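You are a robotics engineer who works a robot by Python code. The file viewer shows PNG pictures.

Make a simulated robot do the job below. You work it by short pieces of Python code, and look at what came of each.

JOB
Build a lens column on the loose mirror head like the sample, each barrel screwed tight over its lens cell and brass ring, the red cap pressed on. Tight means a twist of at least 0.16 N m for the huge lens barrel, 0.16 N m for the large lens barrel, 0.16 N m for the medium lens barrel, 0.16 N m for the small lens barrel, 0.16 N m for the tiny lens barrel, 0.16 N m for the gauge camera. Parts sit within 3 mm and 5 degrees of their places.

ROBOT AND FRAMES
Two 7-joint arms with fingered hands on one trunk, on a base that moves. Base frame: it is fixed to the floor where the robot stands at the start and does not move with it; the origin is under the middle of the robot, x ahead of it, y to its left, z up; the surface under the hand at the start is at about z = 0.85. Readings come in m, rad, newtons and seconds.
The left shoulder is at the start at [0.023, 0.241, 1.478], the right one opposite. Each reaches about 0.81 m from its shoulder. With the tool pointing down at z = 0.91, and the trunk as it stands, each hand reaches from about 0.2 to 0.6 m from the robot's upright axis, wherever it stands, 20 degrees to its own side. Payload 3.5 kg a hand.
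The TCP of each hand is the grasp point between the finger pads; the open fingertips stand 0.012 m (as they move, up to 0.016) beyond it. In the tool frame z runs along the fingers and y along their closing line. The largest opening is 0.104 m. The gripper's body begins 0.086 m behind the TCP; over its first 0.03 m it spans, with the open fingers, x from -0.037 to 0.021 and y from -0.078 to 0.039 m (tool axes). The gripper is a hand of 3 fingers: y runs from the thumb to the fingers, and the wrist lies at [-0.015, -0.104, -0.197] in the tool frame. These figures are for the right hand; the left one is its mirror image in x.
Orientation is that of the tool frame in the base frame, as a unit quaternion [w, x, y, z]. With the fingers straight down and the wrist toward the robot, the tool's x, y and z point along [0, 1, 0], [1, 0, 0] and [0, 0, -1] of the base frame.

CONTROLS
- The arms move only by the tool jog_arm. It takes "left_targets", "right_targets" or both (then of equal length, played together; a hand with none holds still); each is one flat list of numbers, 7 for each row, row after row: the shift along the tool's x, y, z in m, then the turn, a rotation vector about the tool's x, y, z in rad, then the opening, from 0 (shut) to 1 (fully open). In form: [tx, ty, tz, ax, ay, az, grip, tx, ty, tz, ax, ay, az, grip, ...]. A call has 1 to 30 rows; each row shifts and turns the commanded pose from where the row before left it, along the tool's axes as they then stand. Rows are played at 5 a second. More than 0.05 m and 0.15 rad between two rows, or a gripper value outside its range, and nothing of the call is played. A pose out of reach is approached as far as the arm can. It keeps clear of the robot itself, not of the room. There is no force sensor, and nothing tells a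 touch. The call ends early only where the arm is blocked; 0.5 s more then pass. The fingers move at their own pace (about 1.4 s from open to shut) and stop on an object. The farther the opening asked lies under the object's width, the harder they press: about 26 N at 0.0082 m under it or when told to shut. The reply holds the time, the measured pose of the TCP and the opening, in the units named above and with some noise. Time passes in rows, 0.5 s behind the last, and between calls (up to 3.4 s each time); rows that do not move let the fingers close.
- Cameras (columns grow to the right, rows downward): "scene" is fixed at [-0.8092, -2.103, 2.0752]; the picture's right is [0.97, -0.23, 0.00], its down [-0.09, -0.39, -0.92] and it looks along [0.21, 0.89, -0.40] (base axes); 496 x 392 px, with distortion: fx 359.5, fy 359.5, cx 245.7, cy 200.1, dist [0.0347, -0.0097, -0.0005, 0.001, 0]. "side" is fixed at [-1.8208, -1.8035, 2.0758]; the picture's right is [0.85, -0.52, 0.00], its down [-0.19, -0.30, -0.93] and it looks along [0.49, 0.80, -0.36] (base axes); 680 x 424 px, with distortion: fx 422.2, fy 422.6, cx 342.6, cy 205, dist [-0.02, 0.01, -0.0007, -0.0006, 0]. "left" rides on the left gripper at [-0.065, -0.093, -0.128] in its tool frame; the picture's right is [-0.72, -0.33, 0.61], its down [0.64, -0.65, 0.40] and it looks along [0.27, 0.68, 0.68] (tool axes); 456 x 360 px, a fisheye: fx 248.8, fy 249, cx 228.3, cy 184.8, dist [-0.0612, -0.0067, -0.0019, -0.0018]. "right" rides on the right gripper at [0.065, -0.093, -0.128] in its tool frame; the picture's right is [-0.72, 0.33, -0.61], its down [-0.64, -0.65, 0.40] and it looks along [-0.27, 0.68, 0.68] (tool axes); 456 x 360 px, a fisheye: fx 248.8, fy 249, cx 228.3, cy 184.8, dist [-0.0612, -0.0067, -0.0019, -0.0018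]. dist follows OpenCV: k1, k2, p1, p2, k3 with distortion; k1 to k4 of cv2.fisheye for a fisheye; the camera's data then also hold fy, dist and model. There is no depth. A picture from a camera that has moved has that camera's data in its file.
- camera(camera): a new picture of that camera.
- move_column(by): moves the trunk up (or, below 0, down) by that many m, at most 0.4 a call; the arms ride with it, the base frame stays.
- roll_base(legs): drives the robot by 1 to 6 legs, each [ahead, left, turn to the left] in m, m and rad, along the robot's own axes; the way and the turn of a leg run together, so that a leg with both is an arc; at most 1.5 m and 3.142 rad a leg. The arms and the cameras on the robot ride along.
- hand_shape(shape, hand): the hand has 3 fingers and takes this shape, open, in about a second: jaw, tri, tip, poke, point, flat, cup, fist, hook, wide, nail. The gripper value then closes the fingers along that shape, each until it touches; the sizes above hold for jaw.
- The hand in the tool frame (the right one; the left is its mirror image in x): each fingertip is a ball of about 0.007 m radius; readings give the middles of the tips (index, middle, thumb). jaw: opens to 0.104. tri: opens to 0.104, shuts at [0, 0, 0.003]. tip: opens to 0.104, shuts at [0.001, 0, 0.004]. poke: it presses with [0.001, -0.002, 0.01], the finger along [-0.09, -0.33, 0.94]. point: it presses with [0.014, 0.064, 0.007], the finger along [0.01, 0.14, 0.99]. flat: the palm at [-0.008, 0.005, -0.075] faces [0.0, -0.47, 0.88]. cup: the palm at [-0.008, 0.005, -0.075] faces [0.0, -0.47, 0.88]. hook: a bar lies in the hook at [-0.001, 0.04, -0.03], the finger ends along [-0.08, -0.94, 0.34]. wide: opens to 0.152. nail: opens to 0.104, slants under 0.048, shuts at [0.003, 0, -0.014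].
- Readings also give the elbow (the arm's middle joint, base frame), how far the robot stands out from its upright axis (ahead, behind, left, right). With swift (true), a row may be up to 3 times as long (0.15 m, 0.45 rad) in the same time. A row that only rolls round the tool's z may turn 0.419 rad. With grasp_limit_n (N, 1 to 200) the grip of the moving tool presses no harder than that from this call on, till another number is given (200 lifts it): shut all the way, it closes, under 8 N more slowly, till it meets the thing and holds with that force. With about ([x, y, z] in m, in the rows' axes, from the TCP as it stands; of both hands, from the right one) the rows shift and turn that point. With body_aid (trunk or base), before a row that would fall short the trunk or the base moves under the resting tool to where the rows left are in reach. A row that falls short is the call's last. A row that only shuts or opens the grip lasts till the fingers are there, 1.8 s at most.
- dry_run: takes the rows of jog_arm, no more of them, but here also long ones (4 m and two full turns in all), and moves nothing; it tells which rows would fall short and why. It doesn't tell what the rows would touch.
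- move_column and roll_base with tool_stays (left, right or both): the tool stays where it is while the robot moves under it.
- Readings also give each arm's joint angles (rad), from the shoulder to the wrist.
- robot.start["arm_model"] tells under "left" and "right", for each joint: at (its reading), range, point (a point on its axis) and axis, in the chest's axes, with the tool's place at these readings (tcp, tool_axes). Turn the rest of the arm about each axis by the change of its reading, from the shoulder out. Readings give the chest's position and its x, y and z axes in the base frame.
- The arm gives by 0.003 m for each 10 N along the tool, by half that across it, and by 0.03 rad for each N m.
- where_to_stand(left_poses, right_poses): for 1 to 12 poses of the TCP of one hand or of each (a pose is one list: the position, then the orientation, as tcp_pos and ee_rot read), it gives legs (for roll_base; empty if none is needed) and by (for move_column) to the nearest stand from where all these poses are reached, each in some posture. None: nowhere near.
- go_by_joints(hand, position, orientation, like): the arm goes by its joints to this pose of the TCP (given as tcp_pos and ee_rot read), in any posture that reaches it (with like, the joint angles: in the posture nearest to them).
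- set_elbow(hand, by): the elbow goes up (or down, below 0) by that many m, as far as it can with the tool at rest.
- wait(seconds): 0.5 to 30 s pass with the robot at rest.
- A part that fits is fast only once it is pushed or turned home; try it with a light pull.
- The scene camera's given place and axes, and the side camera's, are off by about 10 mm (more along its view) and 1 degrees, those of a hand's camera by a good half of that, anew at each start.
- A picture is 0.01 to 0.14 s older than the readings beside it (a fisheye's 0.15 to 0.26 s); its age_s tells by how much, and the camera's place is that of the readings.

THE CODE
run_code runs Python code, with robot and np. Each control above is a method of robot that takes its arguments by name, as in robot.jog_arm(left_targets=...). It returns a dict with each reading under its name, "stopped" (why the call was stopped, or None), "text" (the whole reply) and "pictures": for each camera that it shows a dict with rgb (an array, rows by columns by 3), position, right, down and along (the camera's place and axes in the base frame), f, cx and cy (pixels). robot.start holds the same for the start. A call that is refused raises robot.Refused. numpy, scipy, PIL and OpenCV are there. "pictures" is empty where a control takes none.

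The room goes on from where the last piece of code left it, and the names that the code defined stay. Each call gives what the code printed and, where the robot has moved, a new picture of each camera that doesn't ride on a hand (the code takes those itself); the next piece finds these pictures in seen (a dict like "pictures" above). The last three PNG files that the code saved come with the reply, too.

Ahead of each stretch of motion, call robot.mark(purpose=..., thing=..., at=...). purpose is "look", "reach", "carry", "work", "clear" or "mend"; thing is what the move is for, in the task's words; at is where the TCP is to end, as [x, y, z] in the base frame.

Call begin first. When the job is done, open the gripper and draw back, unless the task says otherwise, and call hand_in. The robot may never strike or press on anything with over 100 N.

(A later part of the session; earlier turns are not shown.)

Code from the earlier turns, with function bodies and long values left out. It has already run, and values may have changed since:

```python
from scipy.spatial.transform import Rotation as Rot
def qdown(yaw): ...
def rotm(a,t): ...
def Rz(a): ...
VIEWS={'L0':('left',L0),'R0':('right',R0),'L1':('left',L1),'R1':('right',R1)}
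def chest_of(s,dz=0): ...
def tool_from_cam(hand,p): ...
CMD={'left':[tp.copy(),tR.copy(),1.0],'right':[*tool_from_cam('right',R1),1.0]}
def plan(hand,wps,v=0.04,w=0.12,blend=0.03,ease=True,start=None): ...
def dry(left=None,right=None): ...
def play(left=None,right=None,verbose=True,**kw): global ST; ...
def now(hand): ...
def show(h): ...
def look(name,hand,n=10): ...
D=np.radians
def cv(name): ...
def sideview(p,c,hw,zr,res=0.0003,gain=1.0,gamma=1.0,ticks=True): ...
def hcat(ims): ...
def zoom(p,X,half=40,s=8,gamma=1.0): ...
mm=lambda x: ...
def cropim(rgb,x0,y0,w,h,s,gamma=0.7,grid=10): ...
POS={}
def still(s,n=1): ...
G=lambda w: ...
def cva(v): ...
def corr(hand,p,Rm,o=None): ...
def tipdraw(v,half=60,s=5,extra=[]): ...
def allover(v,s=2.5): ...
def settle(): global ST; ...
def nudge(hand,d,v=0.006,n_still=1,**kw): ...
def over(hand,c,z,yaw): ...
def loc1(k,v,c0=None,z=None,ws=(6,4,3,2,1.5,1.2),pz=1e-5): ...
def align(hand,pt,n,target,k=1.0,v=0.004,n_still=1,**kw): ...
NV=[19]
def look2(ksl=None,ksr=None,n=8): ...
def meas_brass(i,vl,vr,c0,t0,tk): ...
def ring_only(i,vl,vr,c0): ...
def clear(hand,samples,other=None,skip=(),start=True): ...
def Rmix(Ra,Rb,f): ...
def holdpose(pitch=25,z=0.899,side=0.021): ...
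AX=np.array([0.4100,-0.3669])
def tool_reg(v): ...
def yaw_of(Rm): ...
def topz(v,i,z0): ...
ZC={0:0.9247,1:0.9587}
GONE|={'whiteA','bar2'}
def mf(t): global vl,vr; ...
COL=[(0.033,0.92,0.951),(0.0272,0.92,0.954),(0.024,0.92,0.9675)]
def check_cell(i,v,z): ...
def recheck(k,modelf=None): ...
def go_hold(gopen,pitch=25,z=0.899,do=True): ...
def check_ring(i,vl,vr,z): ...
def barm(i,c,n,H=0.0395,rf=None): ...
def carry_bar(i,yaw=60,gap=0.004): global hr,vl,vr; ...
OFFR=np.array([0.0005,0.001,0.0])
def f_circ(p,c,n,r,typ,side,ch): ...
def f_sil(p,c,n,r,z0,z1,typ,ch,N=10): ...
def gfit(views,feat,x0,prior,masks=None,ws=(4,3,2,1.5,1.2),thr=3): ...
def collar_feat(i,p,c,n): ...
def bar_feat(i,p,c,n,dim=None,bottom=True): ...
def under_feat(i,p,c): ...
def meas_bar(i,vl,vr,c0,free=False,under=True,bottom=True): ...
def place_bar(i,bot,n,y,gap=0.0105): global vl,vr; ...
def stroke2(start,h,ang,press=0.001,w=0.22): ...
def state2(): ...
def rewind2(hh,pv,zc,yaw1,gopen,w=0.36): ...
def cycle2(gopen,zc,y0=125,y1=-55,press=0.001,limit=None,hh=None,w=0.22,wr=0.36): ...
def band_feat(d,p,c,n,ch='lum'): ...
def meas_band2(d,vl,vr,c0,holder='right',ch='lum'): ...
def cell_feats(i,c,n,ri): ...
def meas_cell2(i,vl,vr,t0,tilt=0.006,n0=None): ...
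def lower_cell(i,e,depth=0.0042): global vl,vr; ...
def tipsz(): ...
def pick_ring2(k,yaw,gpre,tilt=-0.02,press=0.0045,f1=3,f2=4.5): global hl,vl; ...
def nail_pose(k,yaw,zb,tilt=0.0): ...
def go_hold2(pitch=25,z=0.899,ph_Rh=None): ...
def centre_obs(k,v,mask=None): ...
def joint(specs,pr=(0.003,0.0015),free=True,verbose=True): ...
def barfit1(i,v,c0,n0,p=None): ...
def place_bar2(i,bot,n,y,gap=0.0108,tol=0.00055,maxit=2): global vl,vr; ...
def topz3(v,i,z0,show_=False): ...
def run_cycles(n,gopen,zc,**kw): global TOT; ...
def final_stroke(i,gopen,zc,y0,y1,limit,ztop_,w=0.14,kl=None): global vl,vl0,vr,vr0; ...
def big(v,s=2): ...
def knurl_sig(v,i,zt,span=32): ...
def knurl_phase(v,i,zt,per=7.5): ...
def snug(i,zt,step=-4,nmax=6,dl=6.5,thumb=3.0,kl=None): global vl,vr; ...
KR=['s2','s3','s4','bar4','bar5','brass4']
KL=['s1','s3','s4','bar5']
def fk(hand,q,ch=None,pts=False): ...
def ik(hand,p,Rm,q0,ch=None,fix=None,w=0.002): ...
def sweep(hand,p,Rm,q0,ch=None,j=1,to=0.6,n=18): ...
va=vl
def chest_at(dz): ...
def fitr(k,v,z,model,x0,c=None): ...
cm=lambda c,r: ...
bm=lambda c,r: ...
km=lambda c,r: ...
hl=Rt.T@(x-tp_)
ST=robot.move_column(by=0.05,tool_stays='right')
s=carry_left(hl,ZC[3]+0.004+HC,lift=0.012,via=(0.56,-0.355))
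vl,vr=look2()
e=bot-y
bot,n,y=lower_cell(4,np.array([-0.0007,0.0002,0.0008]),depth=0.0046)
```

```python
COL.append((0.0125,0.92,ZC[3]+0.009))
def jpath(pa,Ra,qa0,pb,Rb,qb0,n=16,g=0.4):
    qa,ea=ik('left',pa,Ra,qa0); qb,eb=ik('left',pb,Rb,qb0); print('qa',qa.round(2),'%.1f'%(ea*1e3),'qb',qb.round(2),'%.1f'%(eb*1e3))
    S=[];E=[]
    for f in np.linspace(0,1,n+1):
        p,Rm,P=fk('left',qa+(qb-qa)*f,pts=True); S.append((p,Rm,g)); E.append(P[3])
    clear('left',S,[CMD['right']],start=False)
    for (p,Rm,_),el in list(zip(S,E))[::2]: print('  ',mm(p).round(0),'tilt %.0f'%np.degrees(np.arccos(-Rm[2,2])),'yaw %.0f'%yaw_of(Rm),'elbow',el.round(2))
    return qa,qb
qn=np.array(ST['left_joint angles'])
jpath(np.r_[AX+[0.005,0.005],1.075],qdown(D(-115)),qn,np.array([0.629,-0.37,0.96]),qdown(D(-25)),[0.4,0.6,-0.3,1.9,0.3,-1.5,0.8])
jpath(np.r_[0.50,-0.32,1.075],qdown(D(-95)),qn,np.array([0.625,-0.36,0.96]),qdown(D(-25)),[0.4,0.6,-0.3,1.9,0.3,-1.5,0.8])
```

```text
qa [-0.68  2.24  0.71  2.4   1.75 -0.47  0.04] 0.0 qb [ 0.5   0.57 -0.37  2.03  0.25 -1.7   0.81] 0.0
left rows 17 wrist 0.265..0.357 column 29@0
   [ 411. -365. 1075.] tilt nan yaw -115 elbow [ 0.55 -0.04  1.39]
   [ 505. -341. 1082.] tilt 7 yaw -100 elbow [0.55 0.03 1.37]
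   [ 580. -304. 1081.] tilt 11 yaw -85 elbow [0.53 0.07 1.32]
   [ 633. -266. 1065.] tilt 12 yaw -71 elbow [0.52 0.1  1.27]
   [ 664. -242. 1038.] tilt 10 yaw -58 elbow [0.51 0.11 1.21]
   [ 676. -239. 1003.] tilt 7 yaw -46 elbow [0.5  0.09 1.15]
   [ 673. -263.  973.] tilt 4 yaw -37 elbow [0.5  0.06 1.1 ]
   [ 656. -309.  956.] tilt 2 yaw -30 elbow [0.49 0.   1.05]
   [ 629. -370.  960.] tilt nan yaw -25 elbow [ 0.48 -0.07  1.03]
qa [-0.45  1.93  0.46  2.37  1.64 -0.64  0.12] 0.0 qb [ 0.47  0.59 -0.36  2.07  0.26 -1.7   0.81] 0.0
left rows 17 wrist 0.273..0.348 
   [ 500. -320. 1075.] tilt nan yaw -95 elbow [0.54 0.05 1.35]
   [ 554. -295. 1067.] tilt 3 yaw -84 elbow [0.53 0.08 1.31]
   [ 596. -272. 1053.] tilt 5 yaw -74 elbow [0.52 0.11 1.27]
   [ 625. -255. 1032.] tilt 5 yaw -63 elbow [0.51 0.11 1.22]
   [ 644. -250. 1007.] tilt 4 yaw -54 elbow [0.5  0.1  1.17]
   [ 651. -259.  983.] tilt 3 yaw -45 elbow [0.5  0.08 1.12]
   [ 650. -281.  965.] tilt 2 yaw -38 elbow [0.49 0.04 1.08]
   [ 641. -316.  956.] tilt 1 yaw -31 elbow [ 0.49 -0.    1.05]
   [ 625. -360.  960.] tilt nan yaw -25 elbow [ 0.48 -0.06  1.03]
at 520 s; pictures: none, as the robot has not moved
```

```python
def quat(Rm): x,y,z,w=Rot.from_matrix(Rm).as_quat(); return [float(w),float(x),float(y),float(z)]
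nudge('left',[0,0,-0.0013],v=0.002); show('left')
p,Rm,g=CMD['left']; g1=G(0.034)
robot.mark(purpose='clear',thing='fourth lens cell',at=[0.41,-0.365,1.075])
s=[(p,Rm,g1)]+plan('left',[(np.r_[p[:2],1.06],None,g1),(np.r_[p[:2]+[0.008,0.005],1.078],qdown(D(-115)),g1)],start=(p,Rm,g1),v=0.018,blend=0.008); play(s,verbose=False); show('left')
pb=np.array([0.629,-0.376,0.935]); Rb=qdown(D(-15))
qa,qb=jpath(CMD['left'][0],CMD['left'][1],np.array(ST['left_joint angles']),pb,Rb,[0.4,0.6,-0.3,1.9,0.3,-1.5,0.8])
vl,vr=look2(); joint([(vl,KL),(vr,KR)]); check_cell(4,vr,ZC[3]+0.0087).save('a.png')
```

```text
left t 520.6 pos [ 0.4034 -0.3708  1.0398] meas-cmd mm [ 0.7 -0.2  1.3] rot mrad [-1.6  2.  -1.8] w 0.0182 q [-0.74  2.34  0.6   2.4   1.44 -0.31  0.28]
left t 522.8 pos [ 0.4118 -0.3658  1.0777] meas-cmd mm [ 1.2 -0.2 -0.3] rot mrad [ 0.6 -2.8 -0.6] w 0.0328 q [-0.63  2.27  0.65  2.4   1.8  -0.43 -0.  ]
qa [-0.63  2.28  0.65  2.4   1.8  -0.43  0.  ] 0.0 qb [ 0.49  0.49 -0.41  1.95  0.09 -1.73  0.94] 0.0
left rows 17 wrist 0.265..0.373 column 32@0 sample 56@16 brass4 58@16
   [ 411. -366. 1078.] tilt nan yaw -115 elbow [ 0.55 -0.04  1.4 ]
   [ 509. -342. 1085.] tilt 7 yaw -100 elbow [0.54 0.02 1.37]
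   [ 588. -303. 1081.] tilt 11 yaw -84 elbow [0.53 0.08 1.33]
   [ 644. -263. 1060.] tilt 11 yaw -68 elbow [0.52 0.1  1.27]
   [ 677. -237. 1026.] tilt 10 yaw -53 elbow [0.51 0.11 1.2 ]
   [ 688. -235.  985.] tilt 7 yaw -41 elbow [0.5  0.09 1.14]
   [ 681. -261.  949.] tilt 4 yaw -30 elbow [0.49 0.05 1.08]
   [ 661. -311.  929.] tilt 2 yaw -22 elbow [ 0.48 -0.01  1.04]
   [ 629. -376.  935.] tilt nan yaw -15 elbow [ 0.47 -0.09  1.02]
head [ 406.15 -370.31] -27.27 adj [[0.2, 0.6, 0.6, -0.6, -1.0, -4.6], [2.4, 0.3, 0.6, 0.1, -0.2, -1.2]] outliers []
cell [ 406.17 -370.36 1035.9   -13.58  -13.61] (72, 0.1) expected z 1035.5
at 523 s; pictures: scene, side, a.png
```

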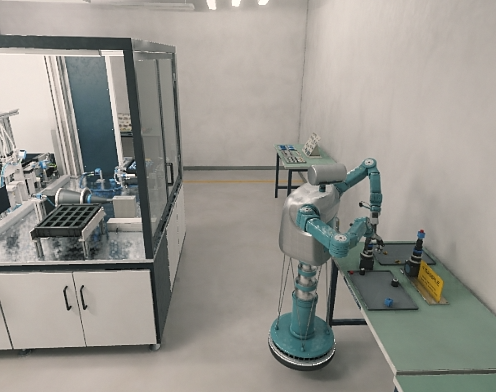

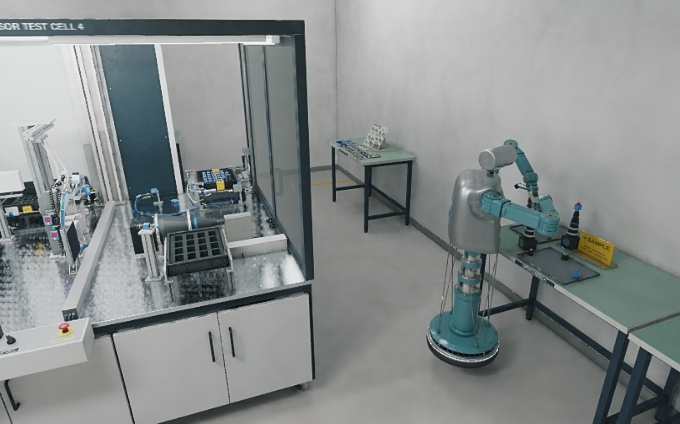

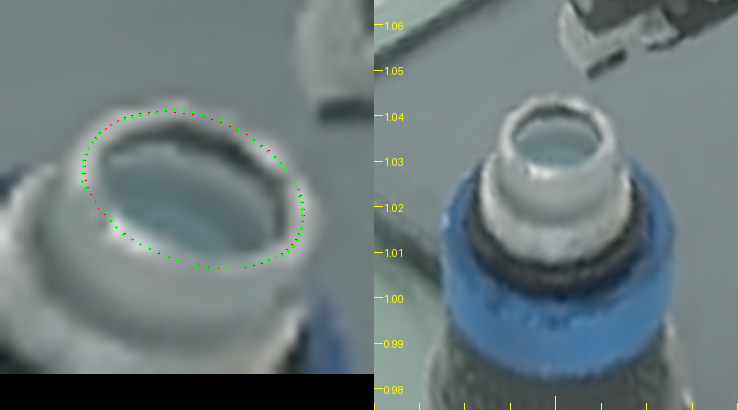

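```python
pb=np.array([0.629,-0.374,0.955])
robot.mark(purpose='reach',thing='fourth brass ring',at=[0.629,-0.376,0.86])
play(plan('left',[(np.array([0.50,-0.335,1.082]),qdown(D(-99)),G(0.034))],v=0.035,ease=False),verbose=False)
qb,e=ik('left',pb,Rb,[0.49,0.49,-0.41,1.95,0.09,-1.73,0.94])
ST=robot.go_by_joints(hand='left',position=[float(v) for v in pb],orientation=quat(Rb),like=[float(v) for v in qb]); print(ST['stopped'],ST['text'][:330])
CMD['left']=[pb.copy(),Rb.copy(),G(0.034)]; show('left'); show('right')
```

```text
None t: 527.0
left_tcp_pos: [0.6304, -0.3743, 0.9553]
left_ee_rot: [0.001, 0.794, 0.608, 0.002]
left_width: 0.0328
left_shape: jaw
left_fingertips: [[-0.0068, 0.0236, 0.0038], [0.0113, 0.0235, 0.0047], [0.0003, -0.0251, 0.0025]]
left_joint angles: [0.508, 0.475, -0.386, 1.988, 0.094, -1.784, 0.906]
left_elbow: [0.469, -0.0887, 1.022]
left t 527.0 pos [ 0.6299 -0.3729  0.9554] meas-cmd mm [0.9 1.1 0.4] rot mrad [ 0.9 -4.6  2.1] w 0.0328 q [ 0.51  0.48 -0.39  1.99  0.09 -1.78  0.91]
right t 527.0 pos [ 0.3232 -0.5273  1.061 ] meas-cmd mm [ 1.2 -0.3  3. ] rot mrad [ 4.9 -6.2  4.7] w 0.0573 q [ 1.57  0.7  -1.49  2.26  1.1  -1.13  0.76]
at 527 s; pictures: scene, side
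```

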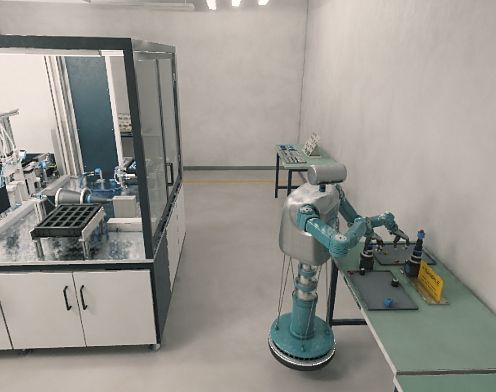

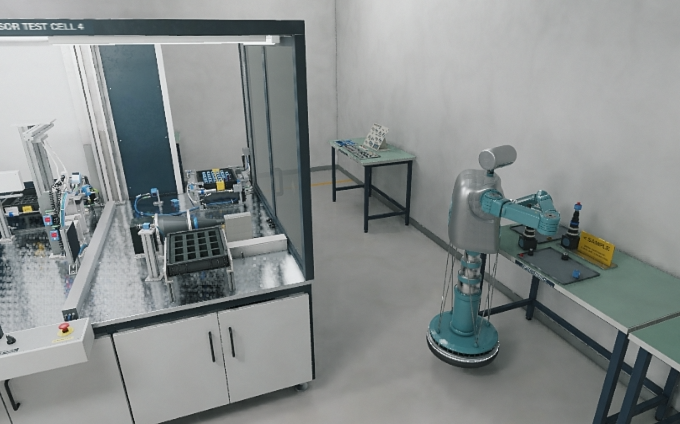

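```python
ST=robot.hand_shape(shape='nail',hand='left'); CMD['left'][2]=1.0
POS['brass4']=np.array([0.6293,-0.3765,0.8625])
pc,Rc=corr('left',*nail_pose('brass4',-15,0.880,-0.01)); g1=G(0.041)
p,Rm,g=CMD['left']
s=plan('left',[(pc+[0,0,0.03],Rc,g1),(pc,Rc,g1)],v=0.012,blend=0.008); dry(s)
play(still(s,1)); settle(); tipsz()
vl,vr=look2(); x,im=loc1('brass4',vl,z=0.8625); tp_,Rt=tool_from_cam('left',VIEWS[vl][1]); print('ring in tool',mm(Rt.T@(x-tp_)))
hcat([im,tipdraw(vl,70,6)]).save('a.png')
```

```text
dry every row is in reach
left t 530.2 pos [ 0.6286 -0.3768  0.8645] meas-cmd mm [-0.1 -0.2 -0.2] rot mrad [ 1.6  3.2 -4.3] w 0.0413 q [ 0.38  0.44 -0.43  1.82 -0.   -1.52  0.96]
TCP z 864.5 w 0.0413 tips [[-1.4, 28.0, -13.5], [9.2, -4.1, -46.8], [-0.9, -29.2, -15.2]] tip z [878.1 911.3 879.6]
brass4 L139 [ 629.47 -377.45  862.5 ] (120, 0.35)
ring in tool [-0.51  1.01  2.  ]
at 531 s; pictures: scene, side, a.png
```

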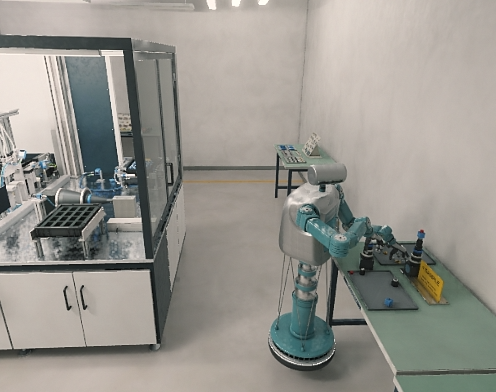

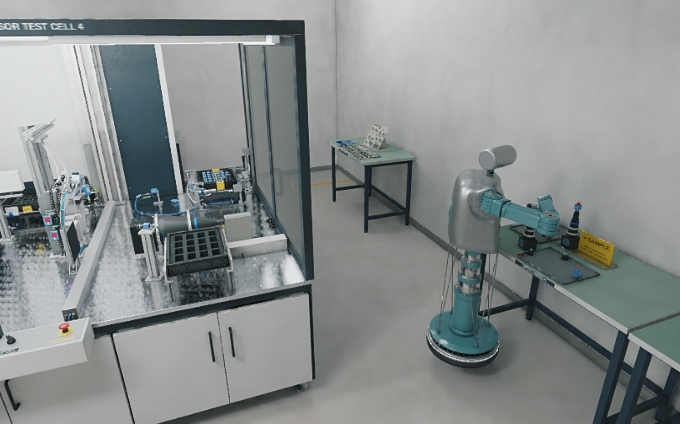

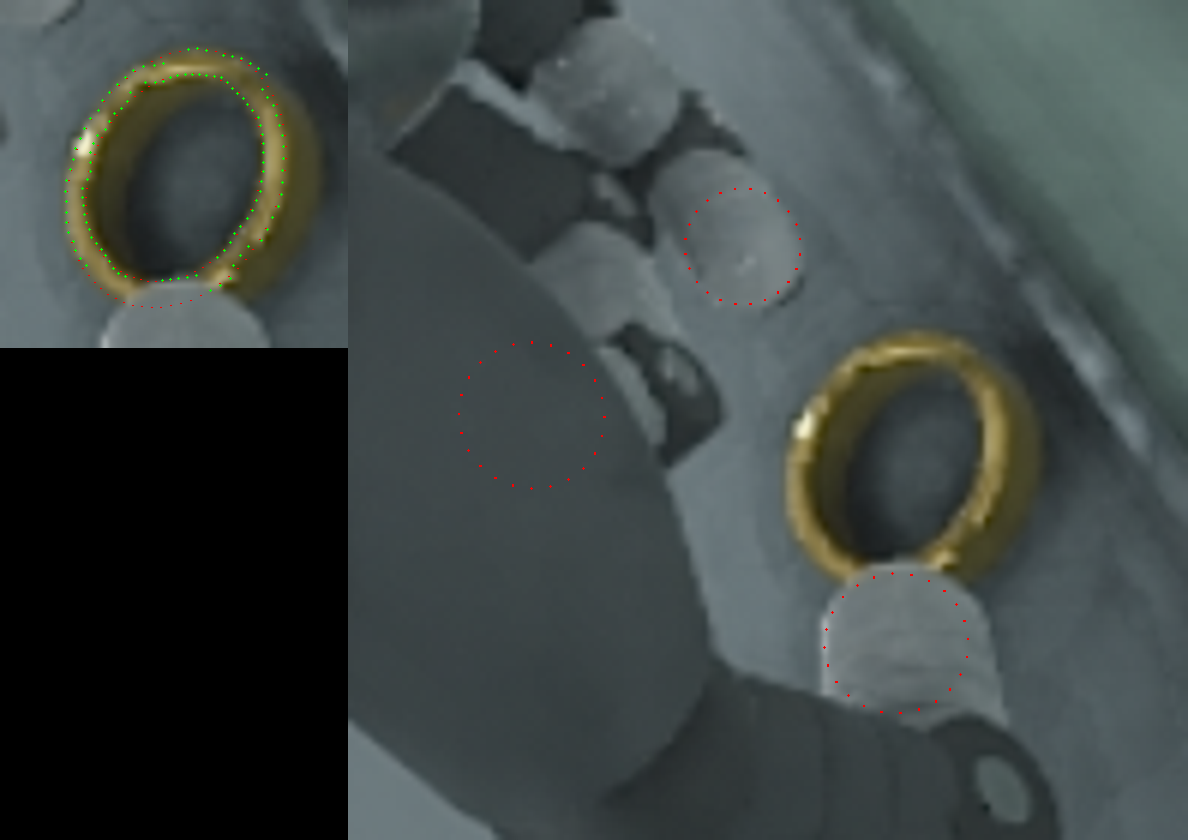

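```python
POS['brass4']=x.copy(); HN=np.array([-0.0012,-0.0007,-0.0147])
def pick_nail(k,yaw,zb=0.8597):
    global vl,hl,va
    pc,Rc=corr('left',*nail_pose(k,yaw,zb,-0.005)); g=CMD['left'][2]
    play(plan('left',[(pc+[0,0,0.005],Rc,g)],v=0.007,ease=False)+[(pc+[0,0,0.0015],Rc,g),(pc,Rc,g)]); tipsz()
    play([(pc,Rc,0.0)],grasp_limit_n=5); tipsz()
    NV[0]+=1; va=vl='L%d'%NV[0]; look(vl,'left'); x,im=loc1(k,vl,z=0.8622); tp_,Rt=tool_from_cam('left',VIEWS[vl][1]); hl=Rt.T@(x-tp_); print('ring in tool',mm(hl)); GONE.add(k)
    hcat([im,tipdraw(vl,60,6)]).save('a.png')
pick_nail('brass4',-15)
```

```text
left t 531.9 pos [ 0.6315 -0.3775  0.8462] meas-cmd mm [ 0.8 -1.1  1. ] rot mrad [-0.7 -5.6  3.7] w 0.0413 q [ 0.36  0.44 -0.44  1.77 -0.04 -1.45  0.99]
TCP z 846.2 w 0.0413 tips [[-0.9, 27.1, -14.7], [9.2, -4.1, -46.8], [-0.9, -29.2, -15.2]] tip z [861.3 893.  861. ]
left t 532.7 pos [ 0.6311 -0.3777  0.8459] meas-cmd mm [ 0.5 -1.3  0.6] rot mrad [-0.9 -4.3  3.5] w 0.0307 q [ 0.36  0.43 -0.44  1.77 -0.03 -1.45  0.99]
TCP z 845.9 w 0.0307 tips [[-1.8, 20.2, -13.4], [9.2, -4.1, -46.8], [-2.2, -25.9, -14.6]] tip z [859.5 892.6 860.2]
brass4 L140 [ 628.9  -377.86  862.2 ] (71, 0.32)
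ring in tool [ -0.7   -1.91 -16.34]
at 533 s; pictures: scene, side, a.png
```

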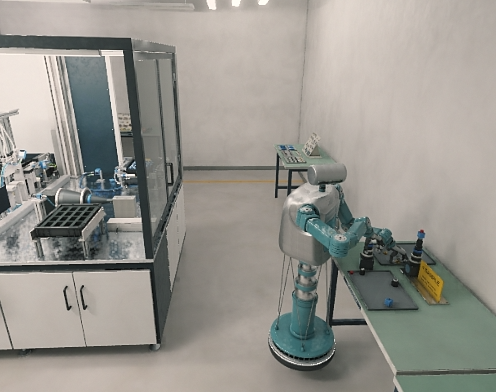

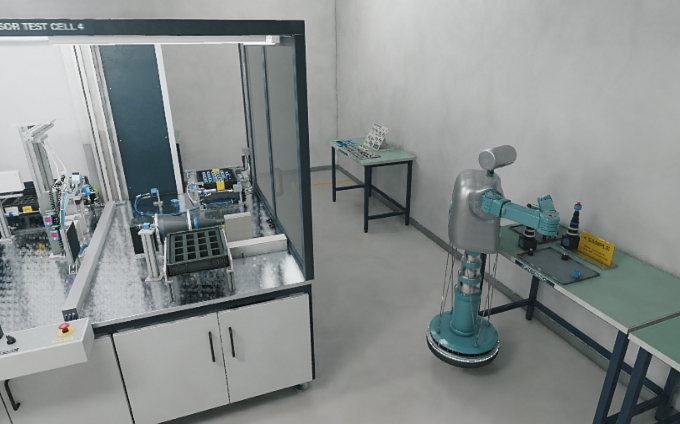

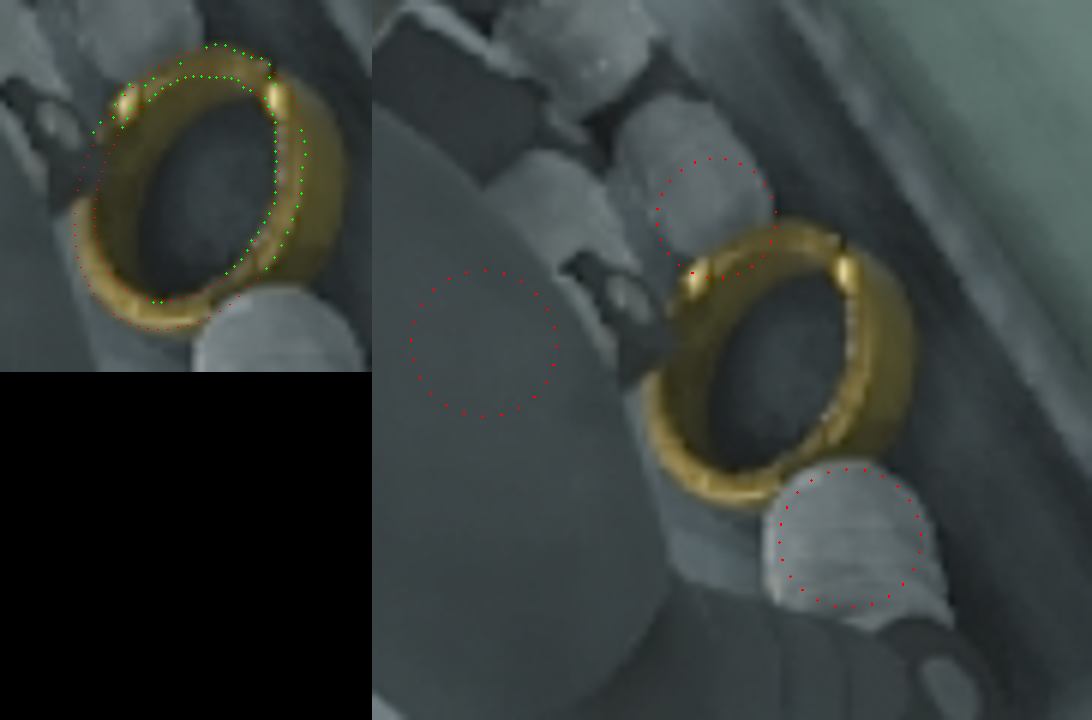

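```python
robot.mark(purpose='carry',thing='fourth brass ring, around the fourth lens cell',at=[float(AX[0]),float(AX[1]),1.02])
play(plan('left',[(CMD['left'][0]+[0,0,0.014],None,None)],v=0.007,ease=False),verbose=False); settle(); tipsz()
hh,im2=recheck('brass4'); vb='L%d'%NV[0]
hcat([cropim(VIEWS[v][1]['rgb'],185,175,95,95,8,0.7,10) for v in (va,vb)]).save('a.png')
c0,Rc0=chest_of(ST)
def chest_at(dz):
    pit=max(0,0.0876-0.70*dz); d=min(dz,0.125); return c0+np.array([-0.17*d,0.174*d,dz]),Rz(D(-44.9))@rotm([0,1,0],pit)
for dz in (0,0.04,0.08,0.12):
    ch=chest_at(dz); out=[]
    for z in (1.038,1.072,1.115):
        q=np.array([1.55,0.12,-1.53,1.72,1.63,-0.98,-0.29]); mx=0; qq=[]
        for yw in (60,90,125,60,20,-20,-55):
            q,e=ik('right',np.r_[AX,z],qdown(D(yw)),q,ch); mx=max(mx,e); qq.append(q)
        qq=np.array(qq); out.append('z%.2f err %.1f q6min %.2f q4max %.2f'%(z,mx*1e3,qq[:,5].min(),qq[:,3].max()))
    qh,eh=ik('left',*holdpose(25,0.899),[-0.58,0.27,0.02,2.25,1.02,-0.49,0.42],ch)
    print(dz,out,'hold',qh.round(2),'%.1f'%(eh*1e3))
```

```text
TCP z 859.2 w 0.0269 tips [[-1.8, 20.2, -13.4], [9.6, -4.3, -53.5], [-1.4, -23.5, -14.6]] tip z [872.9 912.7 873.5]
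brass4 [ 626.95 -376.17  875.42] (68, 0.26) in tool [ -0.39  -2.64 -16.23] level in tool [-0.41 12.27]
shift in tool [ 0.31 -0.73  0.11]
0 ['z1.04 err 0.1 q6min -2.00 q4max 1.98', 'z1.07 err 0.1 q6min -2.00 q4max 1.99', 'z1.11 err 0.1 q6min -2.00 q4max 1.97'] hold [-0.55  0.33 -0.02  2.18  1.12 -0.45  0.35] 0.0
0.04 ['z1.04 err 0.1 q6min -2.00 q4max 1.94', 'z1.07 err 0.1 q6min -2.00 q4max 1.96', 'z1.11 err 0.1 q6min -2.00 q4max 1.96'] hold [-0.51  0.32 -0.07  2.    1.32 -0.4   0.11] 0.1
0.08 ['z1.04 err 0.1 q6min -2.00 q4max 1.87', 'z1.07 err 0.1 q6min -2.00 q4max 1.91', 'z1.11 err 0.1 q6min -2.00 q4max 1.94'] hold [-0.47  0.16  0.02  1.82  1.48 -0.53 -0.19] 0.1
0.12 ['z1.04 err 1.3 q6min -1.91 q4max 1.79', 'z1.07 err 0.1 q6min -2.00 q4max 1.84', 'z1.11 err 0.1 q6min -2.00 q4max 1.89'] hold [-0.41  0.04  0.11  1.61  1.56 -0.64 -0.42] 0.1
at 534 s; pictures: scene, side, a.png
```

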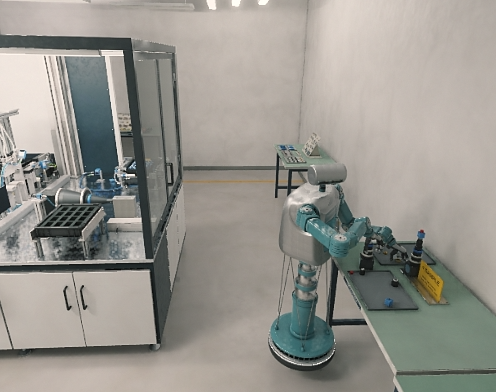

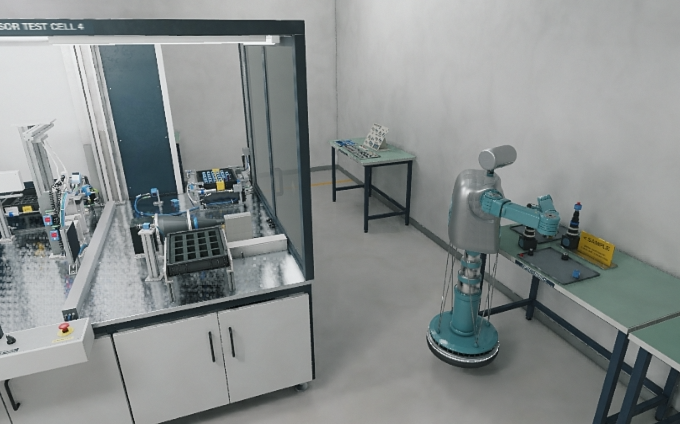

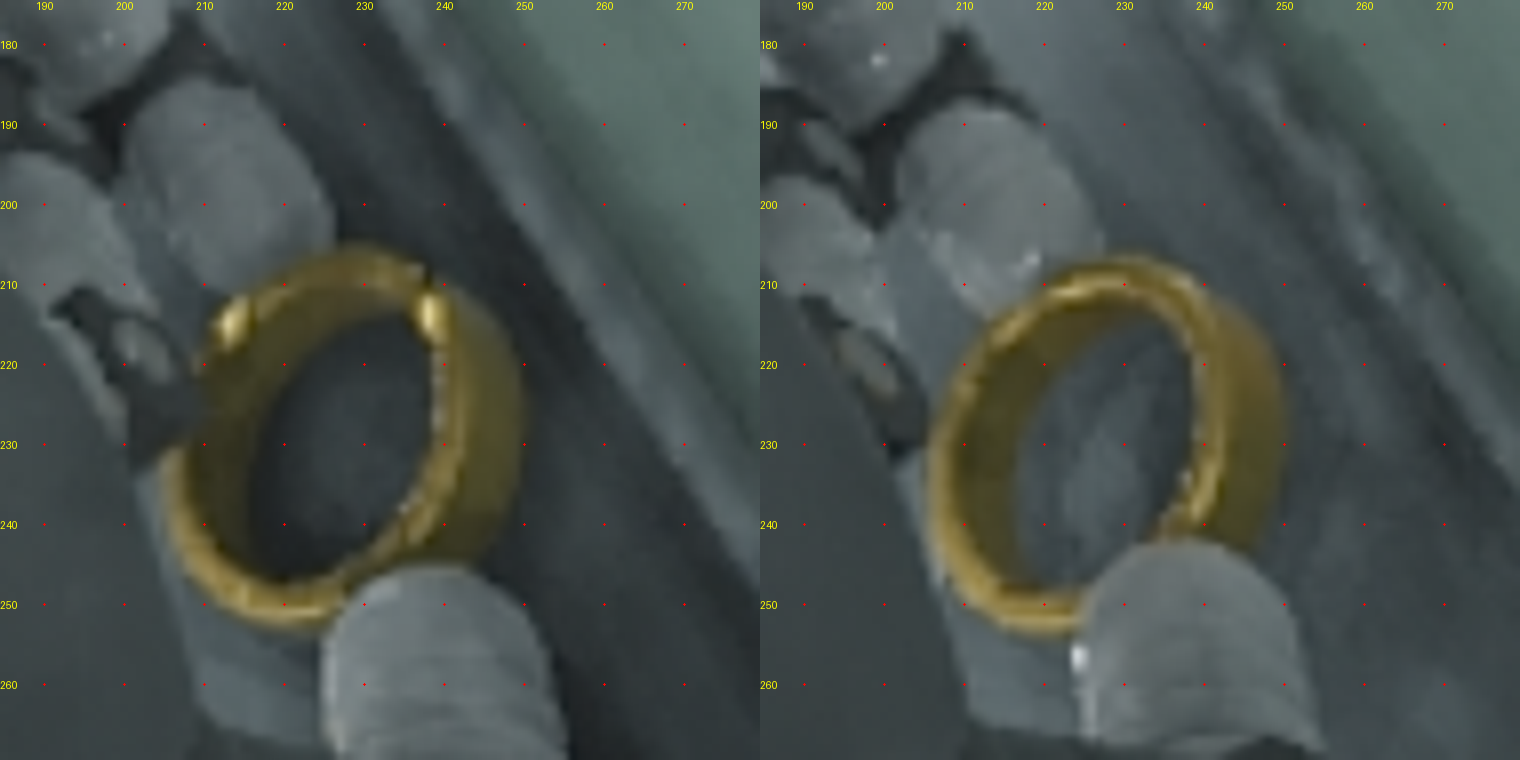

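```python
hl=hh+[0,0.001,0.001]
p0=now('left')[0]; ST=robot.move_column(by=0.06,tool_stays='right'); print(ST['stopped'],ST['chest position'],ST['chest axes'][0])
p1=now('left')[0]; print(mm(p1-p0)); CMD['left'][0]=CMD['left'][0]+[0,0,round(p1[2]-p0[2],3)]; show('left'); show('right')
def flipcheck(s):
    q=np.array(ST['left_joint angles']); ds=[]
    for a,b,c in s:
        q,e=ik('left',a,b,q); qs,es=ik('left',a,b,q,fix=(1,np.pi/2),w=0.0003); ds.append(round(es*1e3))
    print('flip dist',ds,'q end',q.round(2))
def carry_ring(i,via,lift=0.02):
    p=CMD['left'][0]; Rw=qdown(D(-115))@rotm([1,0,0],-0.005); tc=np.r_[AX,ZC[i-1]+0.0087+0.0035+0.008]-Rw@hl-[0.0012,0.0005,-0.0003]; zs=tc[2]+0.018; y0=yaw_of(CMD['left'][1])
    s=plan('left',[(p+[0,0,lift],None,None),(np.r_[via,zs-0.004],qdown(D(-115*0.6+y0*0.4)),None),(np.r_[tc[:2],zs],Rw,None),(tc+[0,0,0.004],Rw,None)],v=0.035,blend=0.018); s=s+[(tc,Rw,0.0)]
    clear('left',[(a+[0,0,0.015],b,c) for a,b,c in s],[CMD['right']],start=False); dry(s); flipcheck(s); return s
s=carry_ring(4,(0.50,-0.38))
```

```text
None [0.0915, -0.2349, 1.3216] [0.7073, -0.7049, -0.0536]
[ 0.45 -0.13 58.99]
left t 535.6 pos [ 0.6302 -0.3766  0.9182] meas-cmd mm [-0.4 -0.3 -0. ] rot mrad [ 0.6 -1.3  3.3] w 0.0269 q [ 0.3   0.2  -0.19  1.75 -0.19 -1.45  0.71]
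right t 535.6 pos [ 0.3231 -0.5273  1.0604] meas-cmd mm [ 1.1 -0.3  2.4] rot mrad [ 5.6 -5.6  4.9] w 0.0573 q [ 1.42  0.7  -1.59  2.18  0.94 -1.02  0.74]
left rows 18 wrist 0.284..0.402 column 2@17 sample 58@3
dry every row is in reach
flip dist [70, 66, 63, 59, 56, 54, 51, 49, 48, 47, 47, 47, 48, 49, 51, 53, 54, 54] q end [ 0.32  0.46 -0.33  2.29  0.99 -1.69 -0.36]
at 536 s; pictures: scene, side
```

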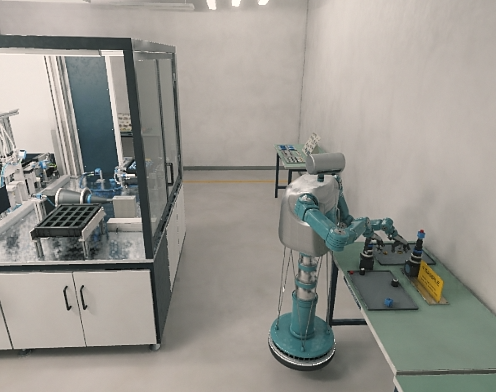

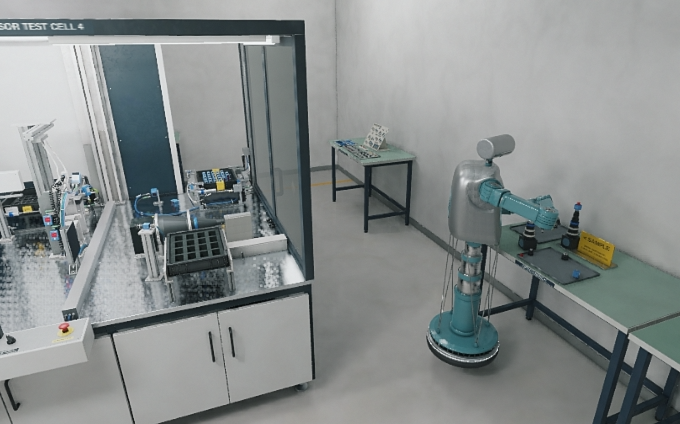

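```python
play(still(s,1),verbose=False); settle(); show('left'); tipsz()
KR=['s2','s3','s4','bar4','bar5']
vl,vr=look2(); joint([(vl,KL),(vr,KR)])
tp_,Rt=tool_reg(vl); print('by tool',mm(tp_+Rt@hl))
bot,n,y=meas_brass(4,vl,vr,tp_+Rt@hl,np.r_[AX,ZC[3]+0.0087],'bar3')
hcat([sideview(cva(v),AX,0.035,(1.005,1.07),0.00013,gamma=.6) for v in (vl,vr)]).save('b.png')
```

```text
left t 539.9 pos [ 0.4038 -0.3734  1.0328] meas-cmd mm [-0.8 -0.8  0.7] rot mrad [ 0.1  3.6 -1.3] w 0.0269 q [ 0.35  0.5  -0.37  2.29  1.02 -1.64 -0.33]
TCP z 1032.8 w 0.0269 tips [[-1.8, 20.2, -13.4], [9.6, -4.3, -53.5], [-1.4, -23.5, -14.6]] tip z [1046.3 1086.2 1047.2]
head [ 405.91 -370.28] -27.23 adj [[0.4, -0.2, -0.7, -0.1, -0.3, 0.1], [1.8, 0.3, 1.8, 0.8, 0.1, -0.9]] outliers []
by tool [ 404.11 -371.86 1048.09]
ring top [ 404.4  -371.78 1048.39] tilt [-0.96 -3.08] (182, 0.2) cell [ 405.84 -370.04 1035.41] (63, 0.16) bottom-target [-1.43 -1.71  4.99]
at 540 s; pictures: scene, side, a.png, b.png
```

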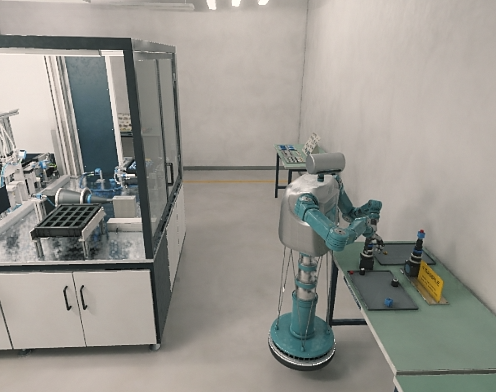

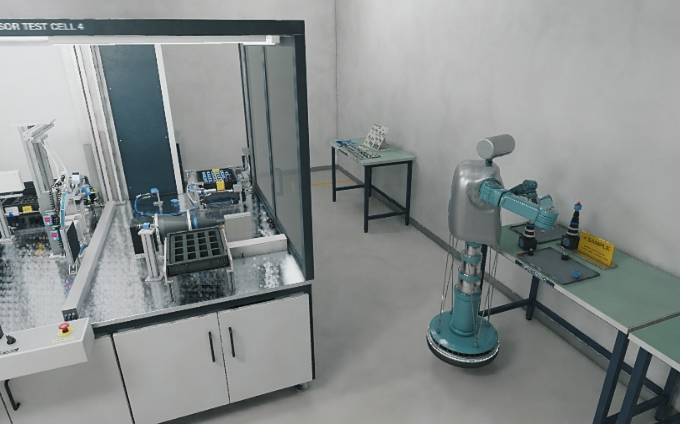

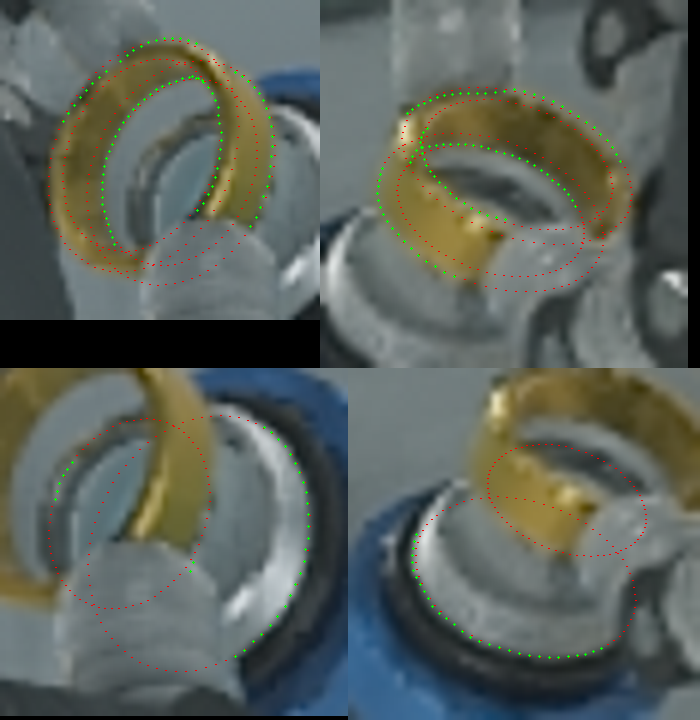

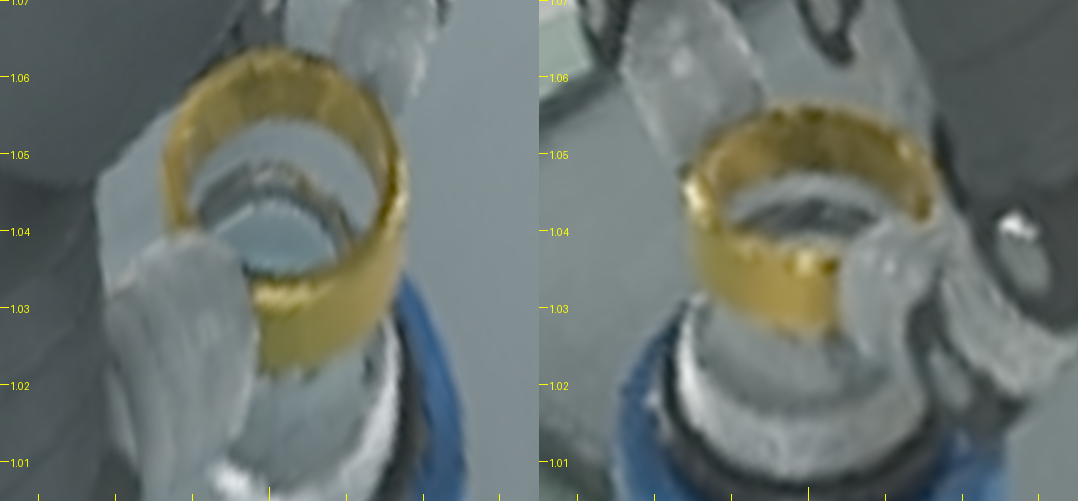

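```python
def place_brass2(i,bot,n,y,gap=0.0016,tol=0.00065):
    global vl,vr
    for it in range(3):
        if np.hypot(*(bot-y)[:2])<tol and np.hypot(*n[:2])<0.04 and (bot-y)[2]<0.003: break
        if it==2: print('not aligned'); return bot,n,y,False
        align('left',bot,n,y+[0,0,gap],k=0.5 if np.hypot(*n[:2])>0.02 else 0); settle()
        vl,vr=look2(); joint([(vl,KL),(vr,KR)],verbose=False); bot,n,y=meas_brass(i,vl,vr,y+[0,0,0.008+gap],y,'bar%d'%(i-1))
    e=bot-y; p,Rm,g=CMD['left']; a=p+[-0.6*e[0],-0.6*e[1],-0.0006]; b=np.r_[a[:2],p[2]-e[2]-0.0086]
    play(still([(a,Rm,g)]+plan('left',[(b,None,None)],v=0.0025,ease=False,start=(a,Rm,g)),1),verbose=False); settle(); show('left')
    vl,vr=look2(); joint([(vl,KL),(vr,KR)],verbose=False); xx=ring_only(i,vl,vr,np.r_[AX,ZC[i-1]+0.009]); print('above seat',mm(xx[2]-ZC[i-1]-0.009),mm(xx[:2]-AX)); return xx,n,y,True
bot,n,y,ok=place_brass2(4,bot,n,y)
hcat([sideview(cva(v),AX,0.035,(1.0,1.065),0.00013,gamma=.6) for v in (vl,vr)]).save('b.png')
```

```text
ring top [ 405.96 -370.26 1045.35] tilt [-1.69 -4.19] (183, 0.22) cell [ 405.93 -370.19 1035.53] (71, 0.13) bottom-target [ 0.04 -0.04  1.82]
left t 543.0 pos [ 0.406  -0.3712  1.02  ] meas-cmd mm [ 0.1 -0.4  1.8] rot mrad [-0.5  4.3 -1.4] w 0.0273 q [ 0.31  0.51 -0.37  2.27  1.   -1.61 -0.36]
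ring top [ 406.43 -369.78 1036.07] tilt [-35.09   2.82] (123, 0.15)
above seat 0.27 [0.5  0.59]
at 543 s; pictures: scene, side, a.png, b.png
```

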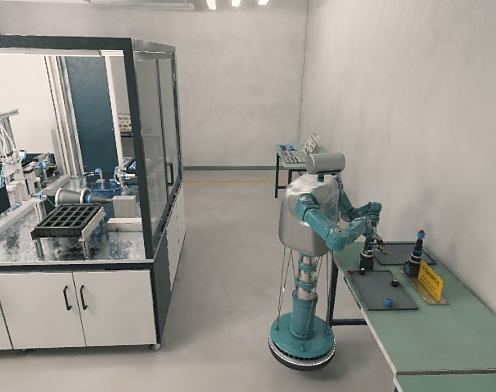

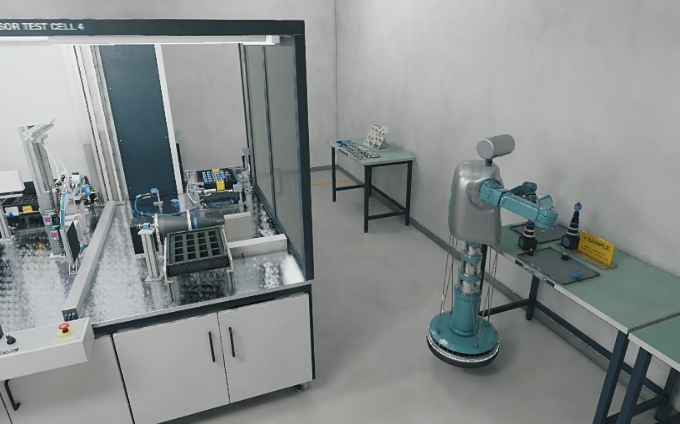

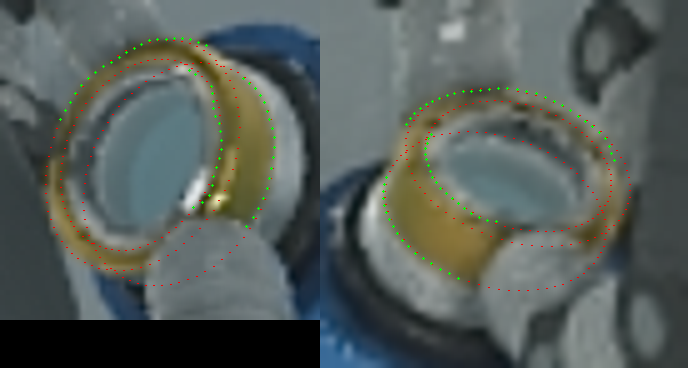

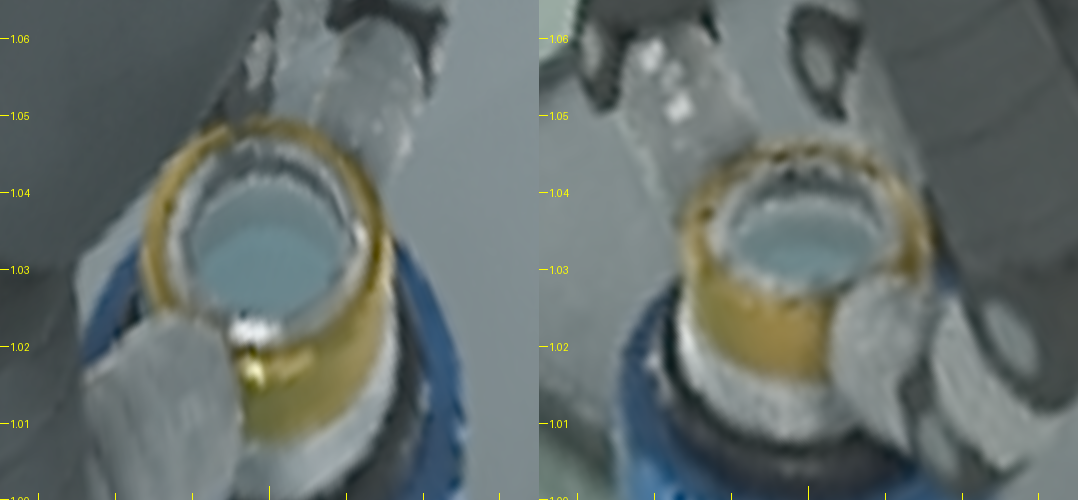

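```python
COL[-1]=(0.016,0.92,ZC[3]+0.009)
p,Rm,g=CMD['left']; g1=G(0.040)
robot.mark(purpose='clear',thing='fourth brass ring',at=[0.44,-0.335,1.058])
s=[(p,Rm,g1)]+plan('left',[(p+[0,0,0.03],None,g1),(np.array([0.44,-0.335,1.058]),None,g1)],start=(p,Rm,g1),v=0.02,blend=0.012)
play(s,verbose=False); ST=robot.hand_shape(shape='jaw',hand='left'); CMD['left'][2]=1.0; tipsz()
vl,vr=look2(); joint([(vl,['s3','s4','bar5']),(vr,KR)]); xx=check_ring(4,vl,vr,ZC[3]+0.009)
def obs_left(up,back=0.04):
    ph,Rh=holdpose(25,0.899,0.026); d=Rh[:,2]*[1,1,0]; d/=np.linalg.norm(d); return ph-back*d+[0,0,up],Rh
po,Ro=obs_left(0.045); p,Rm,g=CMD['left']
sl=plan('left',[(np.array([AX[0]+0.07,AX[1]+0.075,1.025]),Rmix(Rm,Ro,0.4),1.0),(po,Ro,1.0)],w=0.13)
tp_,tR=over('right',POS['bar4'],0.912,72); tp_=tp_-OFFR-[0,0,0.002]
sr=plan('right',[(tp_+[-0.01,0,0.045],qdown(D(66)),G(0.054)),(tp_,tR,G(0.054))],v=0.03)
clear('left',sl,sr); clear('right',sr,sl); dry(sl,sr); flipcheck(sl)
```

```text
TCP z 1060.0 w 0.0947 tips [[-3.6, 56.0, 3.2], [11.3, 55.1, 4.6], [0.0, -57.6, 2.5]] tip z [1057.2 1055.7 1057. ]
head [ 405.91 -370.3 ] -27.2 adj [[0.8, -1.4, 1.6, 0.4, -0.7, -1.4], [2.8, -0.2, 1.4, 0.7, -0.2, -1.0]] outliers []
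ring [ 406.34 -370.1  1036.34  -18.88   -9.05] (141, 0.13) expected 1035.8 -AX [0.43 0.2 ]
left rows 16 wrist 0.286..0.344 column 9@2 cube 29@16
right rows 12 wrist 0.319..0.613 bar4 10@12 tray 44@12
dry every row is in reach
dry right hand would fall short: row 11, 12 (row 11: the arm is stretched; short by 0.028 m and 0.07 rad; the last pose is in reach with the trunk moved by -0.2 m; with body_aid the robot looks for a place from which the rows are in reach)
flip dist [32, 26, 20, 15, 11, 7, 6, 7, 9, 10, 13, 16, 20, 24, 29, 31] q end [-0.47 -0.12  0.41  2.08  1.29 -1.02 -0.08]
at 554 s; pictures: scene, side, a.png
```

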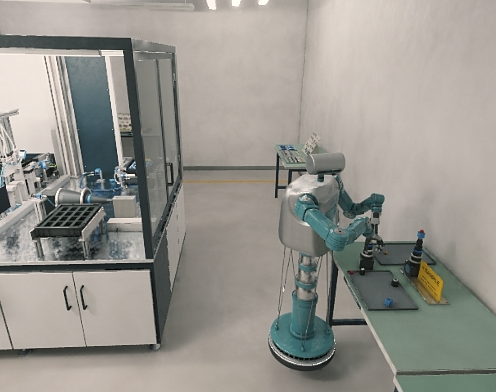

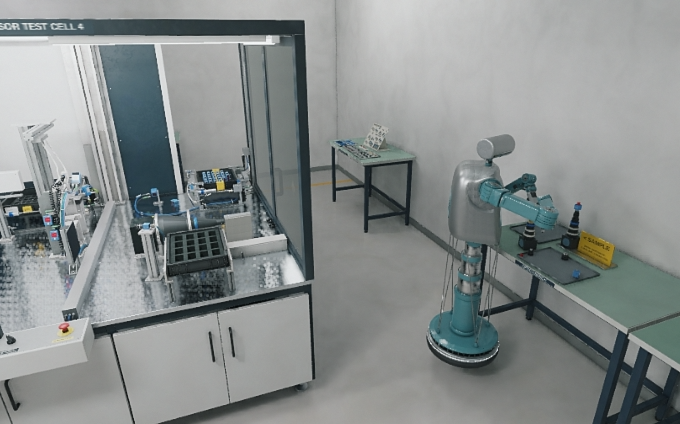

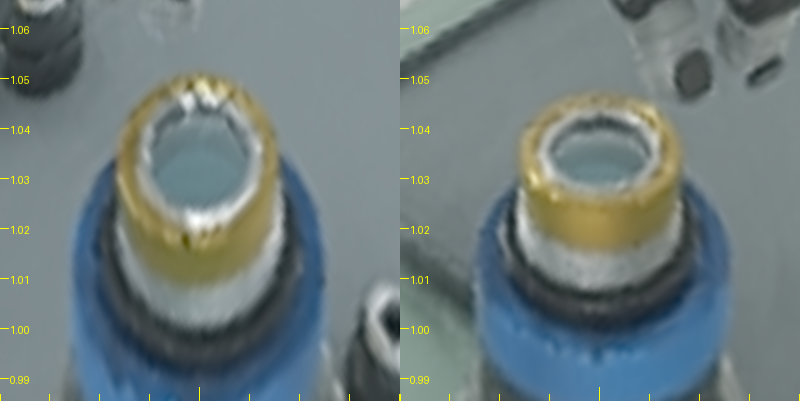

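```python
tp_,tR=over('right',POS['bar4'],0.915,12); tp_=tp_-OFFR-[0,0,0.002]
sr=plan('right',[(tp_+[-0.01,0,0.045],qdown(D(11)),G(0.046)),(tp_,tR,G(0.046))],v=0.025)
clear('right',sr,sl); dry(sl,sr)
robot.mark(purpose='reach',thing='small lens barrel',at=[float(v) for v in tp_])
play(still(sl,1),sr,verbose=False); settle(); show('left'); show('right')
vl,vr=look2(); x,im=loc1('bar4',vr,z=0.8931)
hcat([im,sideview(cv(vl),AX,0.04,(1.0,1.06),0.00012,gamma=.6)]).save('a.png'); hcat([allover(vl,2),allover(vr,2)]).save('b.png')
```

```text
right rows 10 wrist 0.319..0.519 bar4 9@10 tray 47@10
dry every row is in reach
dry every row is in reach
left t 561.1 pos [ 0.4367 -0.3115  0.9435] meas-cmd mm [-0.3  0.6 -0.5] rot mrad [ 3.5  1.8 -1.8] w 0.0971 q [-0.57  0.16  0.22  2.08  1.38 -0.71  0.03]
right t 561.1 pos [ 0.4628 -0.5896  0.9143] meas-cmd mm [2.4 1.7 1.3] rot mrad [6.9 0.5 7.9] w 0.046 q [ 1.23  0.24 -1.65  1.14  1.34 -0.62 -0.08]
bar4 R146 [ 458.62 -592.13  893.1 ] (118, 0.24)
at 567 s; pictures: scene, side, a.png, b.png
```

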